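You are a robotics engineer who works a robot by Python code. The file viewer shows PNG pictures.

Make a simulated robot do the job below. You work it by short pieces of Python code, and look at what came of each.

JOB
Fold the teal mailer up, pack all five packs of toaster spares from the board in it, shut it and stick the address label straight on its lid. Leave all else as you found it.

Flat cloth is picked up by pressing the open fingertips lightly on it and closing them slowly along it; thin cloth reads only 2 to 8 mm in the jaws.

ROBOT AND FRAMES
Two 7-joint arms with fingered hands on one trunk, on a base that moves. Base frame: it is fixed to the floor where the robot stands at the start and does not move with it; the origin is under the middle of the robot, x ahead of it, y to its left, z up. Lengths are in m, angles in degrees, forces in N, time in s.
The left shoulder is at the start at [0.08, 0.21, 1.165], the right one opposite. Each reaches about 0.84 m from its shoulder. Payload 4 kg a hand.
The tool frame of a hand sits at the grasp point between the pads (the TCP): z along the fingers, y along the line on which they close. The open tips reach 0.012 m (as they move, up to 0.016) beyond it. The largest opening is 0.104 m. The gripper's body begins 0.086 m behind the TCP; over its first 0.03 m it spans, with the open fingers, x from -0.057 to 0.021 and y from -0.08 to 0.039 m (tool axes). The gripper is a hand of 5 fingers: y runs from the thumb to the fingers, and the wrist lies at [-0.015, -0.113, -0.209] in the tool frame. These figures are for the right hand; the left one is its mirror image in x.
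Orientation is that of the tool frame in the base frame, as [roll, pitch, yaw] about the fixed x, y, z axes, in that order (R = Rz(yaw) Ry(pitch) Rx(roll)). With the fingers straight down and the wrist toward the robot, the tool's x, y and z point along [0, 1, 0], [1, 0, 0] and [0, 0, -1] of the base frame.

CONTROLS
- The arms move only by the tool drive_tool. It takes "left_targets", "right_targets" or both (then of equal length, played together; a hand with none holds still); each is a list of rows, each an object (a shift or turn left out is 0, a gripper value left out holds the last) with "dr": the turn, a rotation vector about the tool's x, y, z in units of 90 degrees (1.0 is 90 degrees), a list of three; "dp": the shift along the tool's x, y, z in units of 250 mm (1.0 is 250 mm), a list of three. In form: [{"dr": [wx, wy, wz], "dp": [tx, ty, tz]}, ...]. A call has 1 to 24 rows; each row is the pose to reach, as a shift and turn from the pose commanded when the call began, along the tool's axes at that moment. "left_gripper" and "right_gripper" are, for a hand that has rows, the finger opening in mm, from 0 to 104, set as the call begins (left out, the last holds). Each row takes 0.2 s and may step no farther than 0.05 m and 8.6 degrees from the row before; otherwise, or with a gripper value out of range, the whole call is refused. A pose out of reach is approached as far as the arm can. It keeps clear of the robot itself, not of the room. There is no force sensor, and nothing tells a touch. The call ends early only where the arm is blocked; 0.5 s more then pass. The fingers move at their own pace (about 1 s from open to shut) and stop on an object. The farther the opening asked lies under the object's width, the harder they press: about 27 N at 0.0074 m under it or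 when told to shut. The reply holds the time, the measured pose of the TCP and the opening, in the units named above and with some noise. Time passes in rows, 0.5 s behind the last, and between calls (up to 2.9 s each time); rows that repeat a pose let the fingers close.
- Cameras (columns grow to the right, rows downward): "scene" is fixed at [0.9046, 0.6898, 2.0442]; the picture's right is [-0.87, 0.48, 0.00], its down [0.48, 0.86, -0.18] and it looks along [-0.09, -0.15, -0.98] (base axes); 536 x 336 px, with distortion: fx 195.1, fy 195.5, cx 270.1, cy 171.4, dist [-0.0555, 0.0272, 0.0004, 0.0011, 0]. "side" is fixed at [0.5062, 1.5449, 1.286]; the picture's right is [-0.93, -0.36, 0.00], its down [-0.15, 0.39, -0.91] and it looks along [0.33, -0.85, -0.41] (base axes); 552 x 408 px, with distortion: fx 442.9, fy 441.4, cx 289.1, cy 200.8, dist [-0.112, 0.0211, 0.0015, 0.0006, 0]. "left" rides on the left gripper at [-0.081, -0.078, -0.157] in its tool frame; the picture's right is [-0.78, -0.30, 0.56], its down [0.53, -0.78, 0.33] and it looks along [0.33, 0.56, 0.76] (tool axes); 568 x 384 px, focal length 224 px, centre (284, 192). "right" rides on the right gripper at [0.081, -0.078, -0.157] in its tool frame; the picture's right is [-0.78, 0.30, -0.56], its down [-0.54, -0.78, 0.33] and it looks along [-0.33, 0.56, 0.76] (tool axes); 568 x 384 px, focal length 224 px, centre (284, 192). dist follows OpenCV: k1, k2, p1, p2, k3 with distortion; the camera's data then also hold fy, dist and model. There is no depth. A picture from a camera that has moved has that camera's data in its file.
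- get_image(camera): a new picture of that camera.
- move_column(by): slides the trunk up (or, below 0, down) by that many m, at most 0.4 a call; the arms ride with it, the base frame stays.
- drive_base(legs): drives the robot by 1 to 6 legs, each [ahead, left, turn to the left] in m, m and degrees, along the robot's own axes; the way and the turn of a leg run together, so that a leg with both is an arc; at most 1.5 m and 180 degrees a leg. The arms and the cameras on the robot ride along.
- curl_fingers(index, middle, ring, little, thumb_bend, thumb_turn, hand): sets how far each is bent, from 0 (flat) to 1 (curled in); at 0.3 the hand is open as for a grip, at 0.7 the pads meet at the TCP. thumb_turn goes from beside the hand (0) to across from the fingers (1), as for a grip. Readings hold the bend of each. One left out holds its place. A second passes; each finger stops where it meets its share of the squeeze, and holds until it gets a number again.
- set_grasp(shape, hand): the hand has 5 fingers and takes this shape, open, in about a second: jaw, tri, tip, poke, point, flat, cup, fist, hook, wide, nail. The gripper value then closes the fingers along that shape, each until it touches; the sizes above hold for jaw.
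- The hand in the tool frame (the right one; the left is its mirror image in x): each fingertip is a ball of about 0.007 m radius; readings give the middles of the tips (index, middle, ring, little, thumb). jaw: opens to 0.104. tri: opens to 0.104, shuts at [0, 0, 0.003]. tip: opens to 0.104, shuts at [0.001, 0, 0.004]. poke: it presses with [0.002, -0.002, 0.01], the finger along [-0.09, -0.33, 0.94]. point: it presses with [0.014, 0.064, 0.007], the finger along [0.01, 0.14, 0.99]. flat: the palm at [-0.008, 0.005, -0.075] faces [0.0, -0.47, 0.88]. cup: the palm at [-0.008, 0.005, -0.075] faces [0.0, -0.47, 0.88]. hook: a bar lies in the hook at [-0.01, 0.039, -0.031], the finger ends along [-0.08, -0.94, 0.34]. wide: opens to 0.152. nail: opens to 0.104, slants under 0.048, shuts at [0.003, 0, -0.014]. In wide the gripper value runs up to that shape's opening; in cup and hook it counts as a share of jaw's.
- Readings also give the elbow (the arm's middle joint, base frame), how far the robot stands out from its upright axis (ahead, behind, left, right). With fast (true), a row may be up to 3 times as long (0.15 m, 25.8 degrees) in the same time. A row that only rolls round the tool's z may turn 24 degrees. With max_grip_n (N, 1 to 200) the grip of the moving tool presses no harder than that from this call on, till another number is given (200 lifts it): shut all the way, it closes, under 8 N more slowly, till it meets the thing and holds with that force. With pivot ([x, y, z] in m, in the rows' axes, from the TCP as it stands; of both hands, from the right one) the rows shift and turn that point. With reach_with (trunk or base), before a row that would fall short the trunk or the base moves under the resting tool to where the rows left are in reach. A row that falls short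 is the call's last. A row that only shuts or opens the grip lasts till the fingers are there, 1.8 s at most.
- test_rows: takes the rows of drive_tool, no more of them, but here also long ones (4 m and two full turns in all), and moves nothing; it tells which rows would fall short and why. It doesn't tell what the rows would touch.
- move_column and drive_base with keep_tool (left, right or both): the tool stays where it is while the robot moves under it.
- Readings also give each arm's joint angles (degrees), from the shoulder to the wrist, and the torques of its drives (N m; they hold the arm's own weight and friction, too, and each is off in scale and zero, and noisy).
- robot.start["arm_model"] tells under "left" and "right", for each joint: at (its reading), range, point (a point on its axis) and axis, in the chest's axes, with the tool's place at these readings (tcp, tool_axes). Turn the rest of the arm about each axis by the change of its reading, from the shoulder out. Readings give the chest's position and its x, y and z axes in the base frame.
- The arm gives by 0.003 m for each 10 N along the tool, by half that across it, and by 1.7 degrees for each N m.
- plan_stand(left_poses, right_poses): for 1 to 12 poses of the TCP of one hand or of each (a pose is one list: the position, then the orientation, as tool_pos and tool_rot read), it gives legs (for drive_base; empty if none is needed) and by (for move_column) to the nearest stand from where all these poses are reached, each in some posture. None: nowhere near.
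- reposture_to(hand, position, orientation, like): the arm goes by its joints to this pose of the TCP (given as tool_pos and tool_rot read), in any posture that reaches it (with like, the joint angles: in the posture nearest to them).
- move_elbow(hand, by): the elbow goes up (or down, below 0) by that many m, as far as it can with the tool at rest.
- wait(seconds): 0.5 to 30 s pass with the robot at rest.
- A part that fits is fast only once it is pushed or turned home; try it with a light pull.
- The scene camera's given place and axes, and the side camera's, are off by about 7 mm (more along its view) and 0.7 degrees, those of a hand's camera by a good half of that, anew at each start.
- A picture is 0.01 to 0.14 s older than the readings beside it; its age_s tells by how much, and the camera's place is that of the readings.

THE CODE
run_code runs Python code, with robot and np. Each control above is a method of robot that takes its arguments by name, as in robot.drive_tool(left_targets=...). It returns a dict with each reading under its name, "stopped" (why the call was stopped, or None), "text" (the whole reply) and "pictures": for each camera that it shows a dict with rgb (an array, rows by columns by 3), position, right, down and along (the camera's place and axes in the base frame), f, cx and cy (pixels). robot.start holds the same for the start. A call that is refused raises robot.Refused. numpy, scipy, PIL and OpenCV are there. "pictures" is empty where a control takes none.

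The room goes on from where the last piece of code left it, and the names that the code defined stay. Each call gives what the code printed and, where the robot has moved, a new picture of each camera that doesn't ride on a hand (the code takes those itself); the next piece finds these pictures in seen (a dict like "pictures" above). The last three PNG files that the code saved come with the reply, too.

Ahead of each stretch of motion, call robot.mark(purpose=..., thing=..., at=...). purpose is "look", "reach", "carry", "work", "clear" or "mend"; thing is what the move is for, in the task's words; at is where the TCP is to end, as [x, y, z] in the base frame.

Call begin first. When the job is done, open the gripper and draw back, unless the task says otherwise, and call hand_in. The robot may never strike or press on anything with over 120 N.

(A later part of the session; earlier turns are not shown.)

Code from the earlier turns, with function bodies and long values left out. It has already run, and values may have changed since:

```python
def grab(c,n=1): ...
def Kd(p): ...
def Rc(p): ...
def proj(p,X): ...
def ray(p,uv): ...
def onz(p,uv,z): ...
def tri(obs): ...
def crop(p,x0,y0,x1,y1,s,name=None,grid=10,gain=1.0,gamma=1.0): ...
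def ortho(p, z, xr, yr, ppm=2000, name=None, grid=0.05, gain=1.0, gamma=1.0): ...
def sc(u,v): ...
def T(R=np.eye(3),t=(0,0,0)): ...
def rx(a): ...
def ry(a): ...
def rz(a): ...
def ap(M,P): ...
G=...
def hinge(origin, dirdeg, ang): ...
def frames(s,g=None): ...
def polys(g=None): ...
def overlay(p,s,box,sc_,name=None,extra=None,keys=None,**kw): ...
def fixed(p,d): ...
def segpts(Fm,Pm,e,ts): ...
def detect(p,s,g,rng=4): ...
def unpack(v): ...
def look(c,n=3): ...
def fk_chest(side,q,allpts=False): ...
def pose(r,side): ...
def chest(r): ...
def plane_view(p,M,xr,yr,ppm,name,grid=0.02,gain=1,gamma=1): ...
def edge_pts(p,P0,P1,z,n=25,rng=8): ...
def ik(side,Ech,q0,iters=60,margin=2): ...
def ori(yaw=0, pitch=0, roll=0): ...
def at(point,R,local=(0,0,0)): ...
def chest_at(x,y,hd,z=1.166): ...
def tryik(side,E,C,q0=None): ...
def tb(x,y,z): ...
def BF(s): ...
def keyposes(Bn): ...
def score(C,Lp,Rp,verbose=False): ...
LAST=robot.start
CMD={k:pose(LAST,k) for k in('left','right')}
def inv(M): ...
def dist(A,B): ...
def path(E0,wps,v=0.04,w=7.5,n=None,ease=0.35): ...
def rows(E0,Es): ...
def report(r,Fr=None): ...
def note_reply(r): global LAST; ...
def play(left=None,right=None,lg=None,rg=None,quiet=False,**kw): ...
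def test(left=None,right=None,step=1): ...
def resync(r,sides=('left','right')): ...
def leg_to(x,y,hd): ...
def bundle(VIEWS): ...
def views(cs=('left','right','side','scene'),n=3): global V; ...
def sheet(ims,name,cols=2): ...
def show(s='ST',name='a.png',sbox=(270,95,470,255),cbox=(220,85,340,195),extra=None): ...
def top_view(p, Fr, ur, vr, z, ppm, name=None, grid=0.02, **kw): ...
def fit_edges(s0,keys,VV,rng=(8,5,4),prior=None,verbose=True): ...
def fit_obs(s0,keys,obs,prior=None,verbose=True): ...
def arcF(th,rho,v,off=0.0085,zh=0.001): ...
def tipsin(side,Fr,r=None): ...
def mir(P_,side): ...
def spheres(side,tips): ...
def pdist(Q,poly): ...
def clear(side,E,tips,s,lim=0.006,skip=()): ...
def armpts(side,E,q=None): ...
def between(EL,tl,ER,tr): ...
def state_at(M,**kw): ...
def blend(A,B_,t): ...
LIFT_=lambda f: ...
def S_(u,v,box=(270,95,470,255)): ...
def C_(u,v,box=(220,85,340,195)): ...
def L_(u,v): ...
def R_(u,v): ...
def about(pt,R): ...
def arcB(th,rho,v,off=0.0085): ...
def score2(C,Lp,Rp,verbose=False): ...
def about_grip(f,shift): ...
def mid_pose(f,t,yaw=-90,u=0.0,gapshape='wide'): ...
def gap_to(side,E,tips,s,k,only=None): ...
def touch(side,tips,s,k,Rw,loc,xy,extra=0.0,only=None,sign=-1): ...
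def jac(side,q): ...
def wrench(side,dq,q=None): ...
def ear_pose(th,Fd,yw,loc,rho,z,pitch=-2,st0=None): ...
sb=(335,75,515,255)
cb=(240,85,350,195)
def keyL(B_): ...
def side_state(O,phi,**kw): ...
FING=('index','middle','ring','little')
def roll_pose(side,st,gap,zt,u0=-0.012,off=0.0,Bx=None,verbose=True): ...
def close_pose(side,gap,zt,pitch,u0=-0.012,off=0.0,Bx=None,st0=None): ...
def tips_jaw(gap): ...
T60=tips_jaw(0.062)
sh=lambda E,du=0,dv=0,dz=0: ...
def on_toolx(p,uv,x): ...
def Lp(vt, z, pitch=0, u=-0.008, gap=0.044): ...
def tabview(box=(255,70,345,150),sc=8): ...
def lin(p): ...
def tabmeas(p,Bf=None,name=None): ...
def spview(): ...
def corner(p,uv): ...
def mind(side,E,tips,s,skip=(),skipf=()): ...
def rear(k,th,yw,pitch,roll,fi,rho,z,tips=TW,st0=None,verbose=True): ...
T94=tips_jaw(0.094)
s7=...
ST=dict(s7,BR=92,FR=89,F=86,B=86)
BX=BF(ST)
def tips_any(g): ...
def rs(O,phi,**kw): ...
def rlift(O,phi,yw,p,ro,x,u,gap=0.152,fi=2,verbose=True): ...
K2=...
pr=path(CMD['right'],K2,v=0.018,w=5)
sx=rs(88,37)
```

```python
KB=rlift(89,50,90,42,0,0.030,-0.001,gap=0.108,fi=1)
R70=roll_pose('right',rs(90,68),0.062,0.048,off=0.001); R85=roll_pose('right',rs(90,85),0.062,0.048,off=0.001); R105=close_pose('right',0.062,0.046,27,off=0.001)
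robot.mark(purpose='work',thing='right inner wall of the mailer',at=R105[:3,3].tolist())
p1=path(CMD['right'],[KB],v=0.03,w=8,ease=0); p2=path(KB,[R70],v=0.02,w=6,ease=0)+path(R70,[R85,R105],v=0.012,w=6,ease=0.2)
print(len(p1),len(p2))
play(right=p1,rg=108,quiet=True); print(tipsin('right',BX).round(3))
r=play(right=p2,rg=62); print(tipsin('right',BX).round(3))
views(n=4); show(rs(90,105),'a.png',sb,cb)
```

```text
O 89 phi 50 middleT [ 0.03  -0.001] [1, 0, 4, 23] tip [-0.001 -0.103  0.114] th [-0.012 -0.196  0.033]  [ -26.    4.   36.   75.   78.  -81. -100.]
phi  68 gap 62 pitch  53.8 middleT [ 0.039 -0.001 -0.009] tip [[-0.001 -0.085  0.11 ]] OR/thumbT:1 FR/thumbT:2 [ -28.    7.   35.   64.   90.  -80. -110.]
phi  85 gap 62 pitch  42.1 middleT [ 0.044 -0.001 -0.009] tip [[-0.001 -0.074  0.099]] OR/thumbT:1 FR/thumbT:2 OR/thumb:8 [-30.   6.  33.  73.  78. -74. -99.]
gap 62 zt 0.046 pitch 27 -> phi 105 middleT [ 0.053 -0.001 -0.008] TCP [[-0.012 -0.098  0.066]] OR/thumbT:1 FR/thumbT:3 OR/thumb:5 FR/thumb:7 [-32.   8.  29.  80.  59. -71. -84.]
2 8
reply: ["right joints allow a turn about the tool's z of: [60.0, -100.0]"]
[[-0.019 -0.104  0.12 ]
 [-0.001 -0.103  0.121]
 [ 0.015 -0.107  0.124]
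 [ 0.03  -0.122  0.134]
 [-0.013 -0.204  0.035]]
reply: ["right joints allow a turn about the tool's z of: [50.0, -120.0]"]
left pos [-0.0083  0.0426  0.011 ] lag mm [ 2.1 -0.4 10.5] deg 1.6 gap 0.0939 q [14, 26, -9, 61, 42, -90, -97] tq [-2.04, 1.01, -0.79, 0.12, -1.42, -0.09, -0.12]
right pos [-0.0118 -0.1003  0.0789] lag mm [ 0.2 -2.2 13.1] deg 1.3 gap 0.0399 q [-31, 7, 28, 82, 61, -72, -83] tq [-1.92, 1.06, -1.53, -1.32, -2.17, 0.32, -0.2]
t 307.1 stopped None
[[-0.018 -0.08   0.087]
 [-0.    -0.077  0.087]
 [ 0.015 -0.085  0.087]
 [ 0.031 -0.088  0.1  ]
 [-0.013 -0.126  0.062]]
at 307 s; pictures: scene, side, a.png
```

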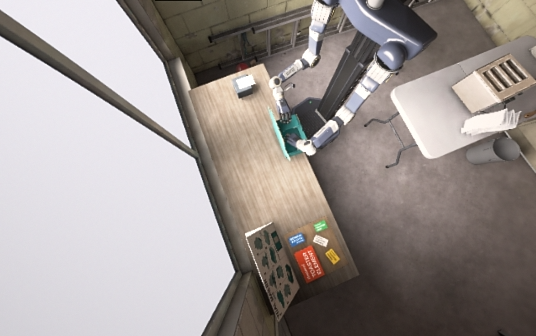

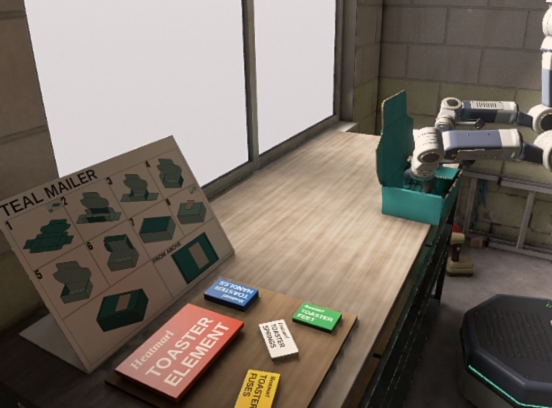

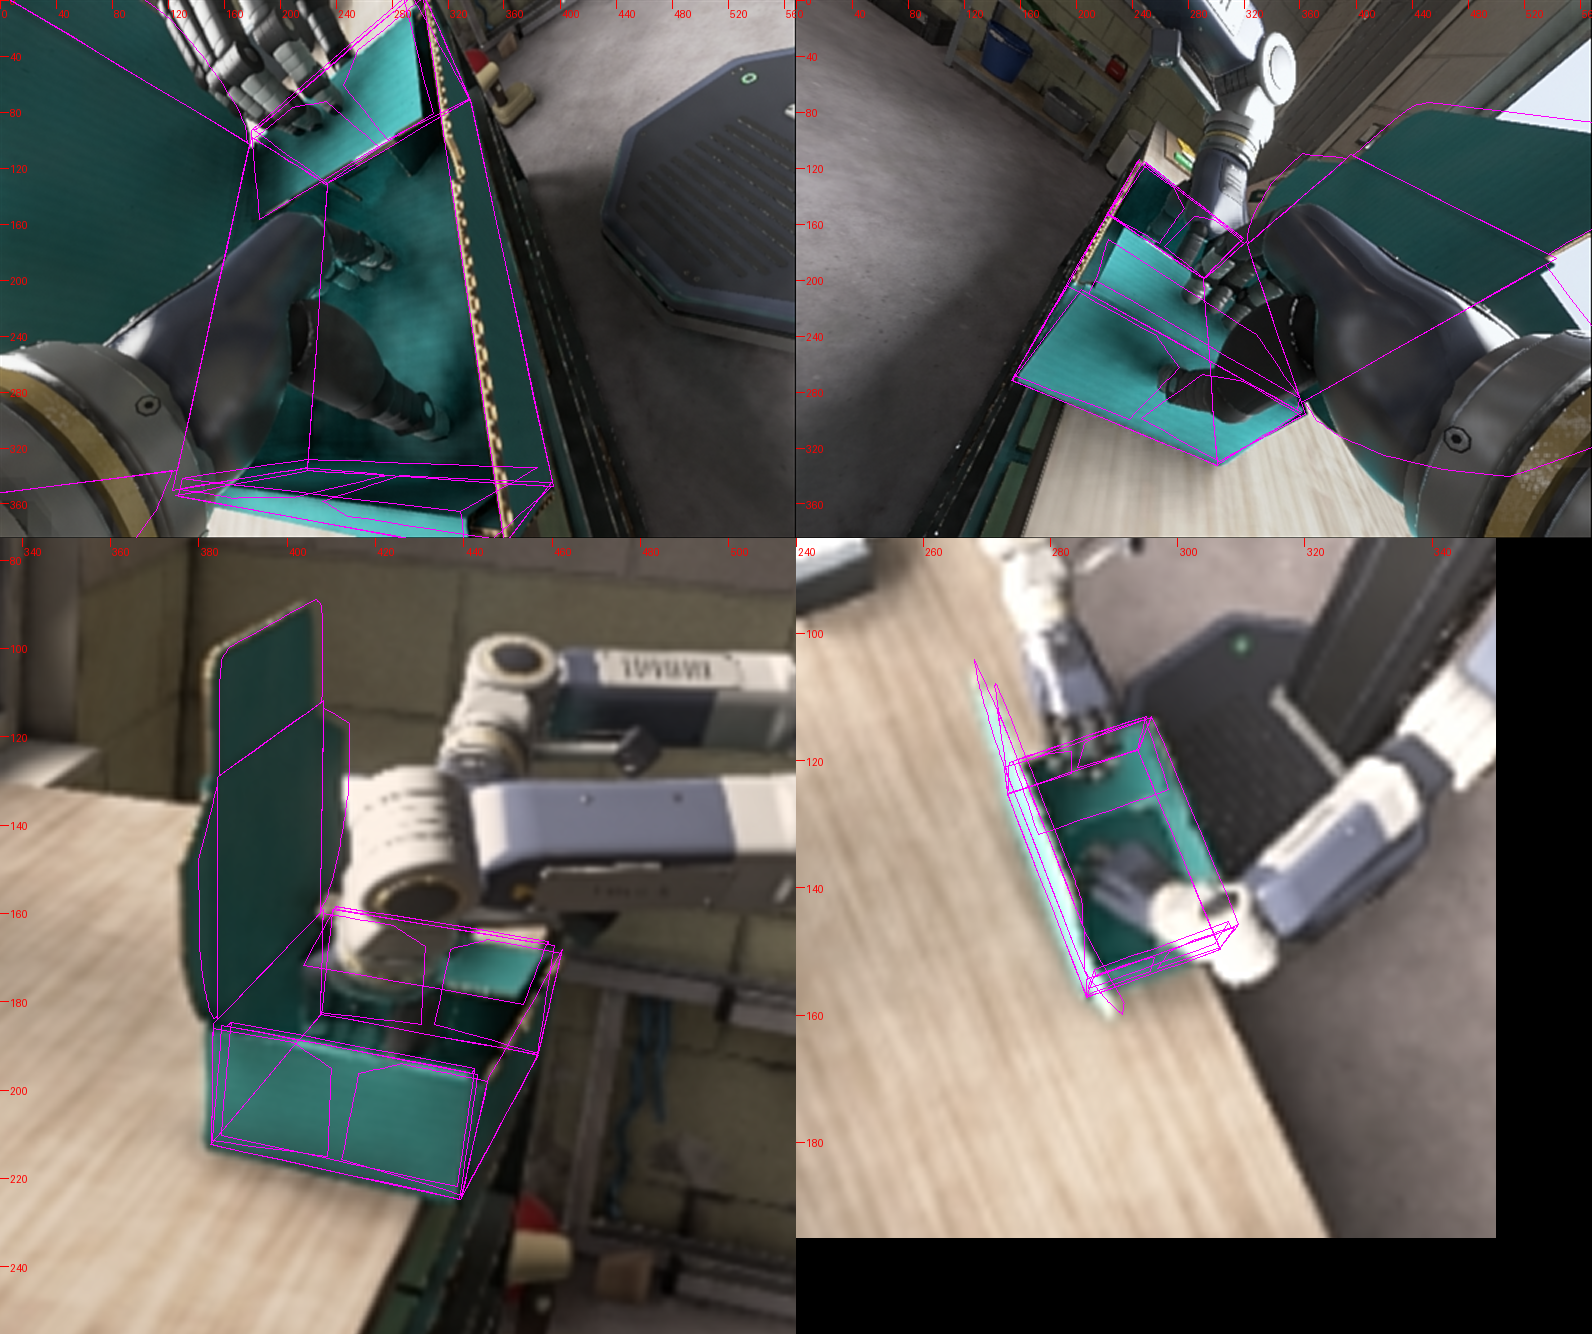

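```python
Vjam=V
R80=roll_pose('right',rs(85.5,82),0.064,0.048,off=0.0)
robot.mark(purpose='mend',thing='right inner wall of the mailer',at=R80[:3,3].tolist())
r=play(right=path(CMD['right'],[R80],v=0.012,w=6),rg=64,max_grip_n=6); print(tipsin('right',BX).round(3),r['right_bend'])
views(n=4); sx=rs(85.5,82); show(sx,'a.png',sb,cb)
sheet([crop(Vjam['left'],160,20,340,170,4.4,gain=2.2,gamma=0.8),overlay(V['left'],sx,(160,20,340,170),4.4,gain=2.2,gamma=0.8,keys=['BR','FR','IR']),overlay(V['right'],sx,(140,110,380,350),3.3,gain=1.5,keys=['OR','SR','IR','F'])],'b.png')
```

```text
phi  82 gap 64 pitch  48.0 middleT [ 0.046 -0.001 -0.008] tip [[-0.001 -0.08   0.105]] OR/thumbT:0 FR/thumbT:4 OR/thumb:7 [ -27.    6.   33.   69.   85.  -77. -105.]
reply: ["right joints allow a turn about the tool's z of: [50.0, -100.0]"]
left pos [-0.0069  0.0426  0.0119] lag mm [ 3.4 -0.4 11.4] deg 1.5 gap 0.0938 q [14, 26, -9, 61, 42, -90, -97] tq [-1.65, 1.47, -0.28, -0.23, -1.68, 0.29, -0.28]
right pos [-0.0126 -0.1085  0.0786] lag mm [-0.6  0.8 -0.4] deg 0.5 gap 0.0633 q [-27, 5, 32, 70, 86, -77, -105] tq [-0.84, 5.46, -0.13, 6.88, 1.11, -0.41, 0.16]
t 309.1 stopped None
[[-0.019 -0.08   0.105]
 [-0.001 -0.08   0.105]
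 [ 0.015 -0.081  0.108]
 [ 0.031 -0.089  0.118]
 [-0.013 -0.132  0.047]] [0.46, 0.45, 0.45, 0.45, 0.46, 0.99]
at 309 s; pictures: scene, side, a.png, b.png
```

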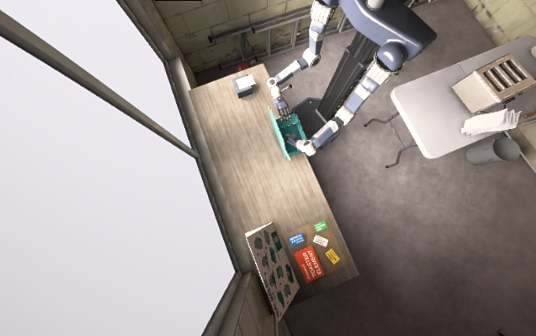

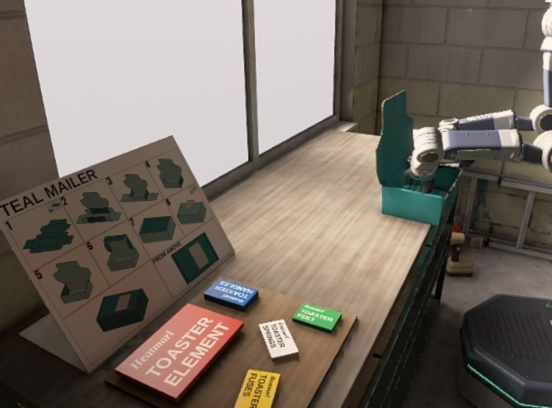

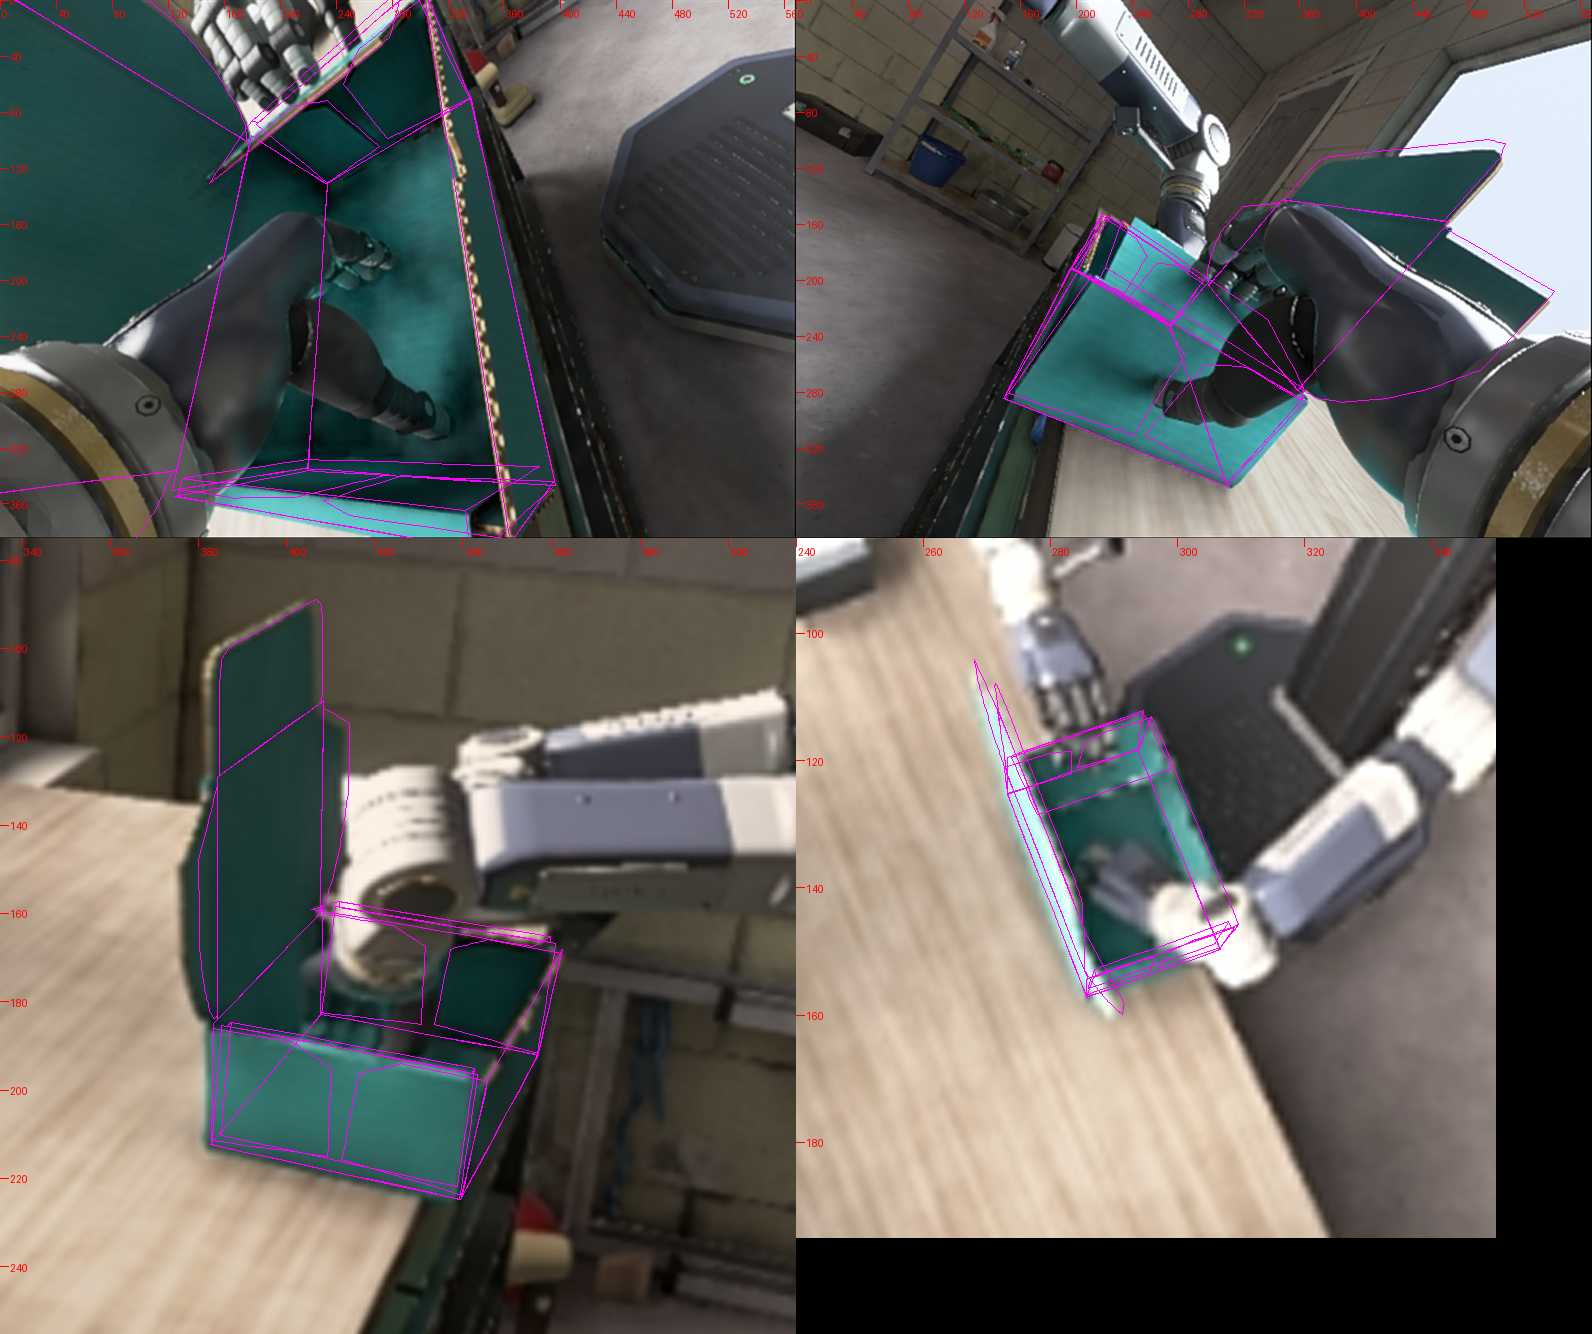

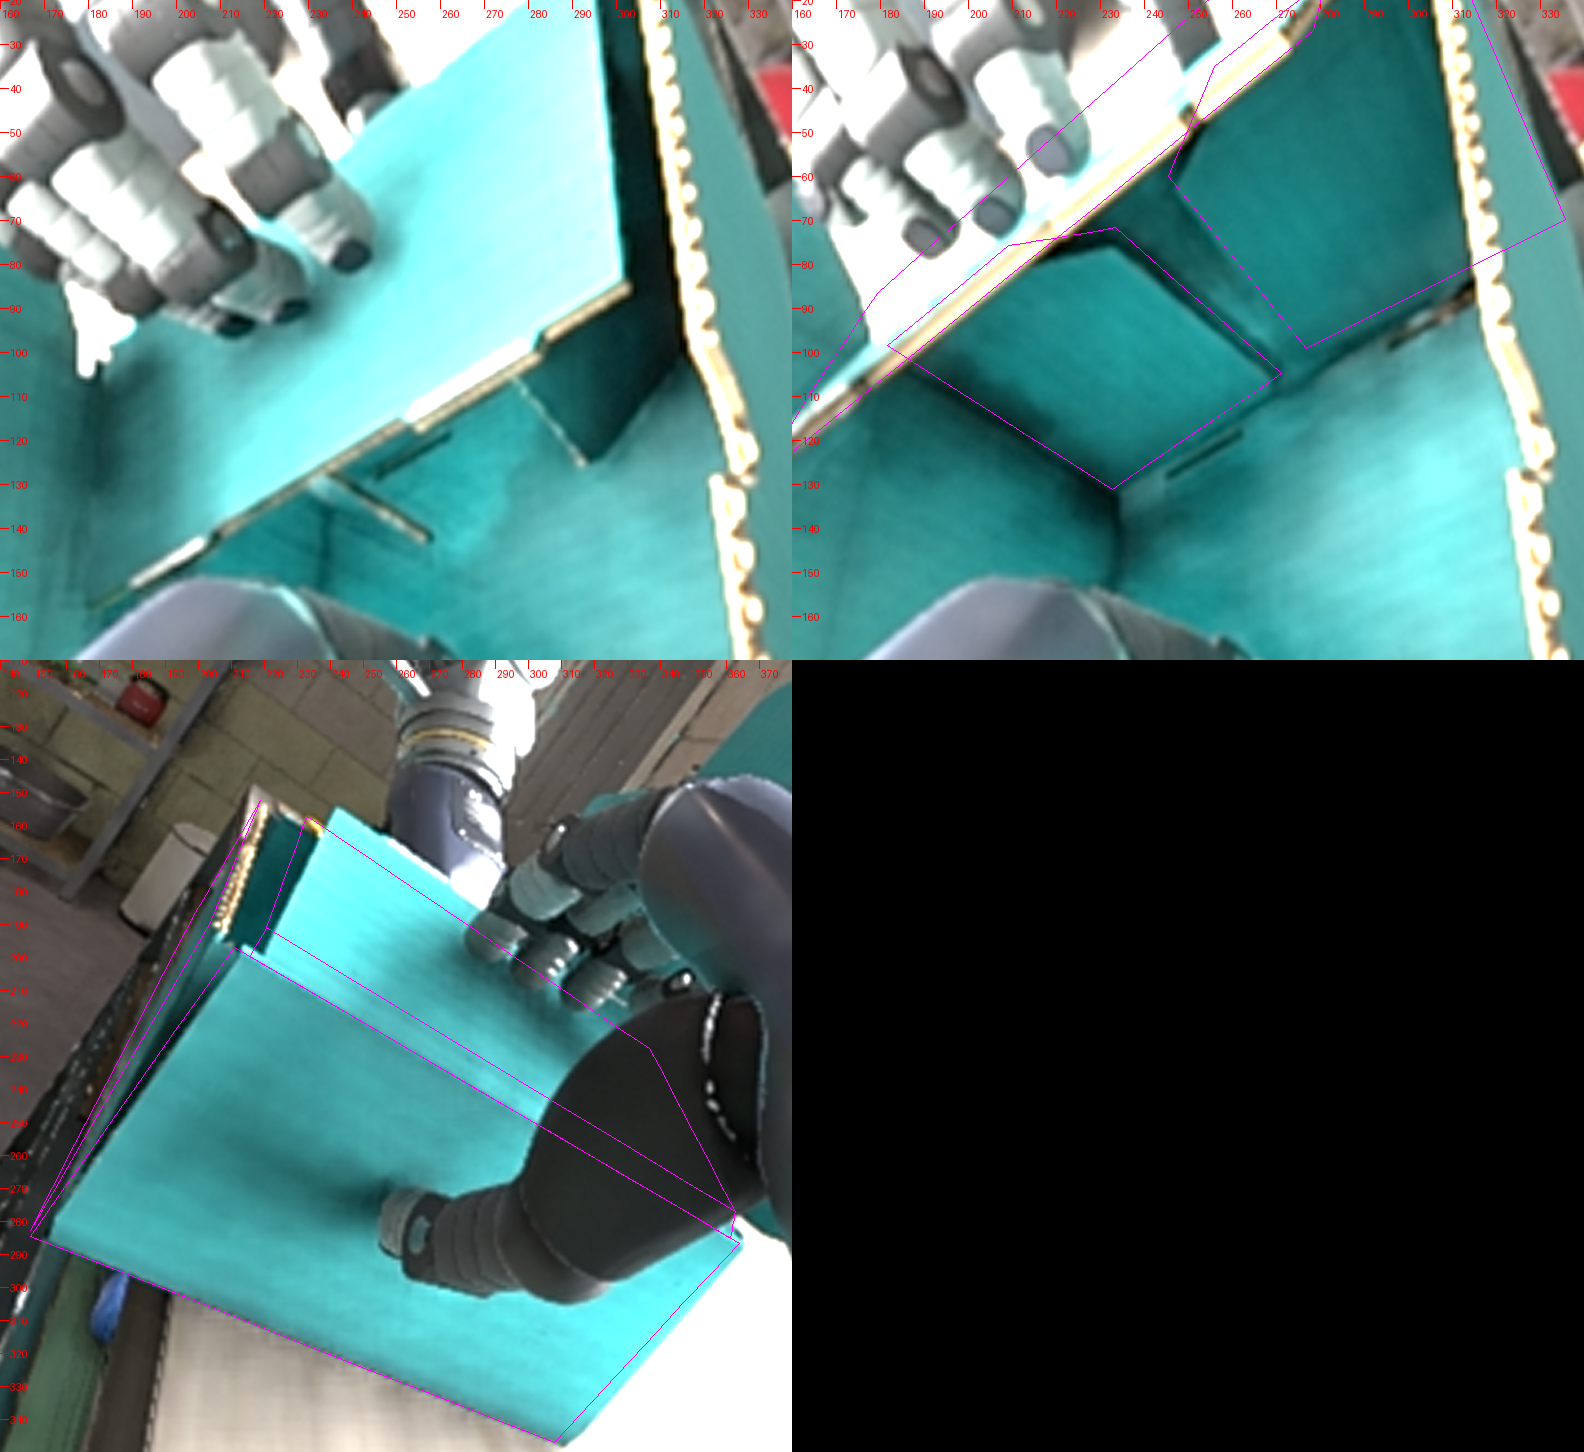

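```python
pR,pL=V['right'],V['left']
obs=[(pL,'base',(-0.04,-0.1153),(305,93)),(pL,'base',(0.04,-0.1153),(254,123)),(pR,'OR',(0,-G['ao']),(156.5,280)),(pR,'OR',(0,G['ao']),(309.5,348)),(pR,'OR',(G['ho'],-G['ao']),(213,198.5)),(pR,'OR',(G['ho'],G['ao']),(365,288)),(pR,'IR',(G['hi'],-G['ai']),(242,155))]
sx=fit_obs(rs(86,82),['x','y','yaw','OR','SR','IR'],obs,prior={'SR':4,'IR':4})
ST.update(x=sx['x'],y=sx['y'],yaw=sx['yaw']); print(ap(inv(BX),BF(ST)[:3,3])); BX=BF(ST); RB=BX[:3,:3]
print(tipsin('right',BX).round(4))
def tips_curl(bf,bt):
    g=lambda b:(0.7-b)/0.4*0.104
    f=lambda b,i:(tips_jaw(g(b))[i] if b<=0.7 else tips_jaw(0)[i]+np.array([0,(-1 if i<4 else 1)*0.13*(b-0.7),-0.35*(b-0.7)**2-0.01*(b-0.7)]))
    return np.array([f(bf,i) for i in range(4)]+[f(bt,4)])
def cpose(bf,bt,zt,pitch,O=87,u0=-0.012,vth=None):
    tips=tips_curl(bf,bt); vth=-(G['b']+0.0082+zt/np.tan(np.radians(O))) if vth is None else vth
    E=BX@at((u0,vth,zt),ori(90,pitch),tips[4]); C,Rr,N=spheres('right',tips); m=[n.startswith(FING) for n in N]
    for phi in np.arange(183,20,-1.0):
        st=rs(O,phi); q=ap(inv(frames(st)['IR'])@E,C[m]); ins=(q[:,0]>0)&(q[:,0]<0.08)
        if ins.any() and (-q[ins,2]-Rr[m][ins]-0.001).min()<=0: break
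    d,n,c=gap_to('right',E,tips,st,'IR')
    print('bf %.2f zt %.3f pitch %d -> phi %d'%(bf,zt,pitch,phi),n,c.round(3),'tip',ap(inv(BX)@E,tips[1])[0].round(3),clear('right',E,tips,st,lim=0.008,skip=('IR','FR','BR')))
    return E
for a in ((0.46,0.047,48),(0.51,0.047,48),(0.51,0.044,35),(0.51,0.040,24),(0.65,0.040,24),(0.65,0.032,20),(0.72,0.032,20),(0.78,0.032,20),(0.78,0.026,20),(0.82,0.026,20)): cpose(a[0],0.46,a[1],a[2])
```

```text
x 0.5731(0.001) y 0.3489(0.0008) yaw -11.03(0.6) OR 84.84(1) SR 38.76(3) IR 38.99(4) | res [ 0.4  2.9 -1.8  1.4 -1.9  0.4  0.   0.2  0.9 -2.2  1.   0.5 -1.1 -0.5]
[[0.0071 0.0027 0.    ]]
[[-0.0229 -0.0836  0.1051]
 [-0.0049 -0.0825  0.1047]
 [ 0.0111 -0.0833  0.1078]
 [ 0.0274 -0.091   0.1179]
 [-0.014  -0.1354  0.0467]]
bf 0.46 zt 0.047 pitch 48 -> phi 82 middleT [ 0.045 -0.001 -0.008] tip [-0.001 -0.079  0.103] OR/thumbT:-1 OR/thumb:7
bf 0.51 zt 0.047 pitch 48 -> phi 87 middleT [ 0.039 -0.001 -0.008] tip [-0.001 -0.084  0.099] OR/thumbT:-1 OR/thumb:7
bf 0.51 zt 0.044 pitch 35 -> phi 106 middleT [ 0.047 -0.001 -0.008] tip [-0.001 -0.073  0.083] OR/thumbT:-1 OR/thumb:4
bf 0.51 zt 0.040 pitch 24 -> phi 120 middleT [ 0.056 -0.001 -0.008] tip [-0.001 -0.067  0.067] OR/thumbT:-1 OR/thumb:2
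bf 0.65 zt 0.040 pitch 24 -> phi 138 middleT [ 0.043 -0.001 -0.008] tip [-0.001 -0.083  0.06 ] OR/thumbT:-1 OR/thumb:2
bf 0.65 zt 0.032 pitch 20 -> phi 145 middleT [ 0.051 -0.001 -0.008] tip [-0.001 -0.081  0.049] OR/thumbT:-1 OR/thumb:1 SR/thumb:7
bf 0.72 zt 0.032 pitch 20 -> phi 155 middleT [ 0.047 -0.001 -0.008] tip [-0.001 -0.09   0.046] OR/thumbT:-1 OR/thumb:1 SR/thumb:7
bf 0.78 zt 0.032 pitch 20 -> phi 165 middleT [ 0.042 -0.001 -0.008] tip [-0.001 -0.098  0.046] OR/thumbT:-1 OR/thumb:1 SR/thumb:7
bf 0.78 zt 0.026 pitch 20 -> phi 167 middleT [ 0.047 -0.001 -0.008] tip [-0.001 -0.098  0.04 ] OR/thumbT:-1 OR/thumb:1 SR/thumb:7
bf 0.82 zt 0.026 pitch 20 -> phi 175 littleT [ 0.027  0.03  -0.008] tip [-0.001 -0.104  0.041] OR/thumbT:-1 OR/thumb:1 SR/thumb:7
at 309 s; pictures: none, as the robot has not moved
```

```python
sy=fit_edges(dict(sx,yaw=-9.5,x=0.571),['x','y','yaw','B','F'],[V['left'],V['right'],V['side'],V['scene']],rng=(5,4,3))
show(sx,'a.png',sb,cb); show(sy,'b.png',sb,cb)
```

```text
[2, 11, 6, 7] x 0.5742(0.0006) y 0.3569(0.0008) yaw -9.875(0.3) B 85.82(0.2) F 82.96(2e+01)
at 309 s; pictures: a.png, b.png
```

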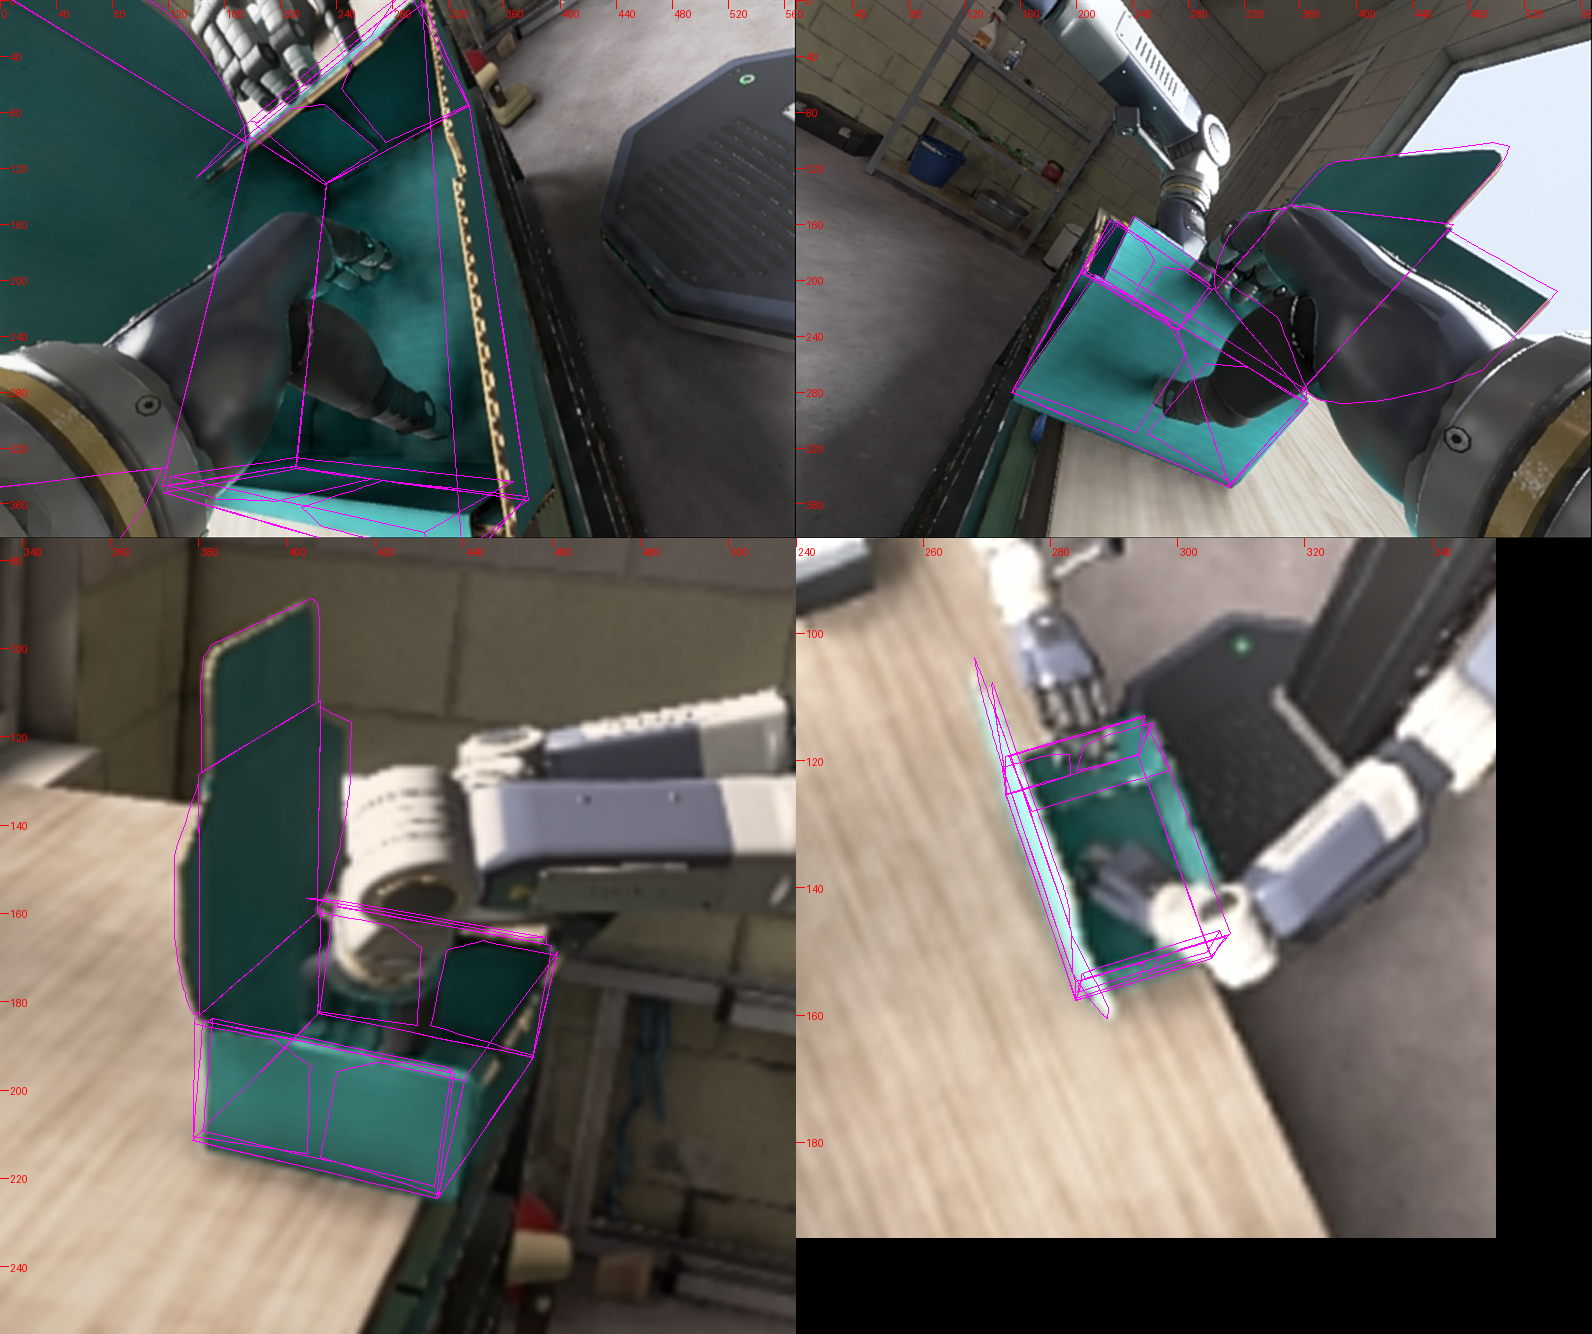

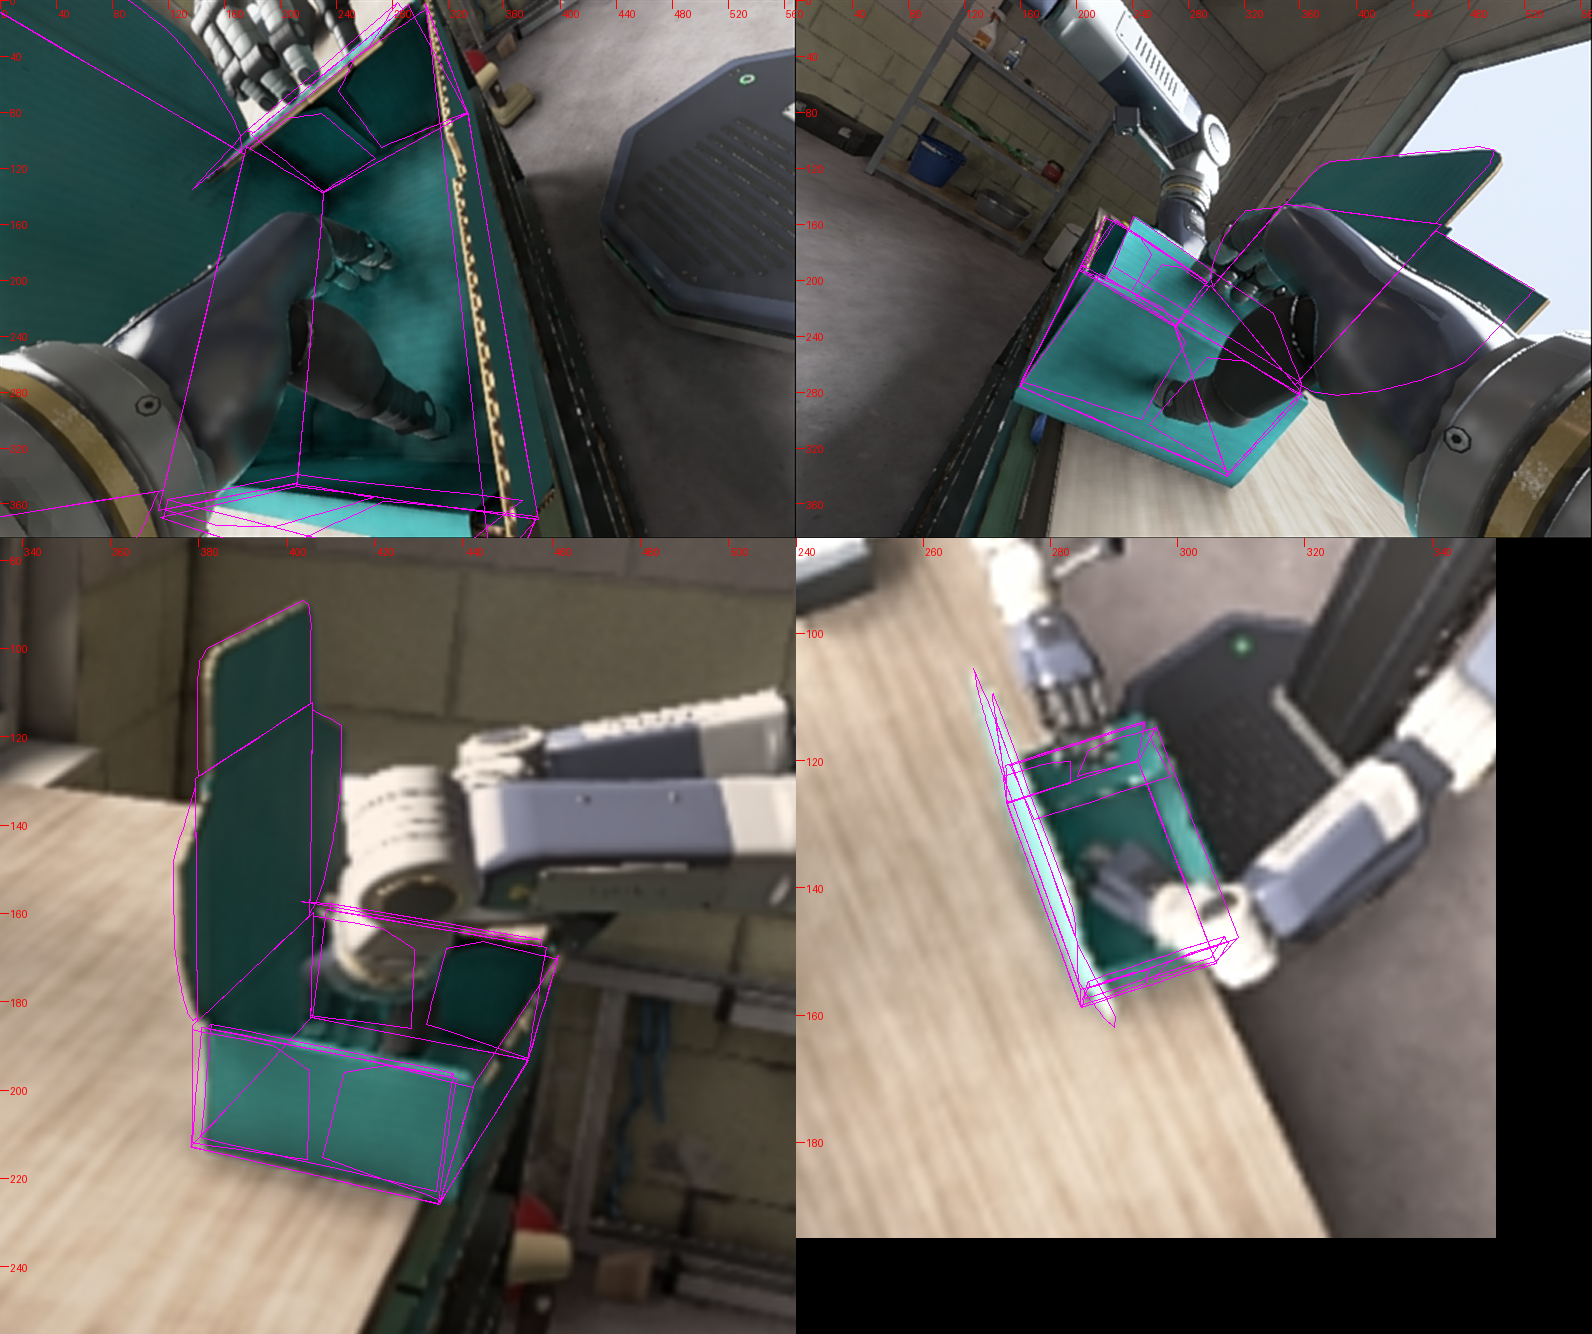

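```python
ST.update(x=s7['x']+0.003,y=s7['y']-0.0004,yaw=s7['yaw']); BX=BF(ST); RB=BX[:3,:3]
th=tipsin('right',BX)[4]; thc=ap(inv(BX)@CMD['right'],tips_curl(0.46,0.46)[4])[0]; print(th.round(4),thc.round(4))
vt=thc[1]
C1=cpose(0.51,0.46,0.045,36,vth=vt+0.0002); C2=cpose(0.51,0.46,0.041,25,vth=vt+0.0005)
robot.mark(purpose='work',thing='right inner wall of the mailer',at=C2[:3,3].tolist())
r=robot.curl_fingers(index=0.51,middle=0.51,ring=0.51,little=0.47,hand='right'); note_reply(r); print(tipsin('right',BX).round(3),r['right_bend'])
r=play(right=path(CMD['right'],[C1,C2],v=0.008,w=5)); print(tipsin('right',BX).round(3),r['right_bend'])
views(n=4); sx=rs(86,119); show(sx,'a.png',sb,cb)
overlay(V['left'],sx,(160,0,340,170),6,'b.png',gain=2,gamma=0.8,keys=['IR'])
```

```text
[-0.0156 -0.1321  0.0467] [-0.015  -0.1339  0.0482]
bf 0.51 zt 0.045 pitch 36 -> phi 104 middleT [ 0.044 -0.001 -0.008] tip [-0.001 -0.075  0.085] OR/thumbT:1 OR/thumb:6
bf 0.51 zt 0.041 pitch 25 -> phi 119 middleT [ 0.053 -0.001 -0.008] tip [-0.001 -0.068  0.07 ] OR/thumbT:1 OR/thumb:3
[[-0.022 -0.083  0.1  ]
 [-0.005 -0.083  0.102]
 [ 0.011 -0.086  0.101]
 [ 0.027 -0.09   0.119]
 [-0.016 -0.132  0.047]] [0.51, 0.5, 0.51, 0.45, 0.46, 0.99]
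reply: ["right joints allow a turn about the tool's z of: [270.0, -120.0]"]
left pos [-0.01    0.0425  0.0119] lag mm [ 3.4 -0.4 11.4] deg 1.5 gap 0.0938 q [14, 26, -9, 61, 42, -90, -96] tq [-1.47, 1.18, -0.53, -0.49, -1.69, 0.29, -0.31]
right pos [-0.0131 -0.0984  0.0605] lag mm [-1.1  0.5  0.8] deg 0.3 gap 0.0557 q [-35, 8, 33, 80, 57, -71, -83] tq [-0.38, 6.02, 0.05, 6.33, 0.53, 0.24, 0.18]
t 312.1 stopped None
[[-0.019 -0.069  0.071]
 [-0.003 -0.069  0.071]
 [ 0.014 -0.069  0.073]
 [ 0.029 -0.068  0.088]
 [-0.013 -0.133  0.04 ]] [0.52, 0.52, 0.51, 0.47, 0.47, 0.99]
at 312 s; pictures: scene, side, a.png, b.png
```

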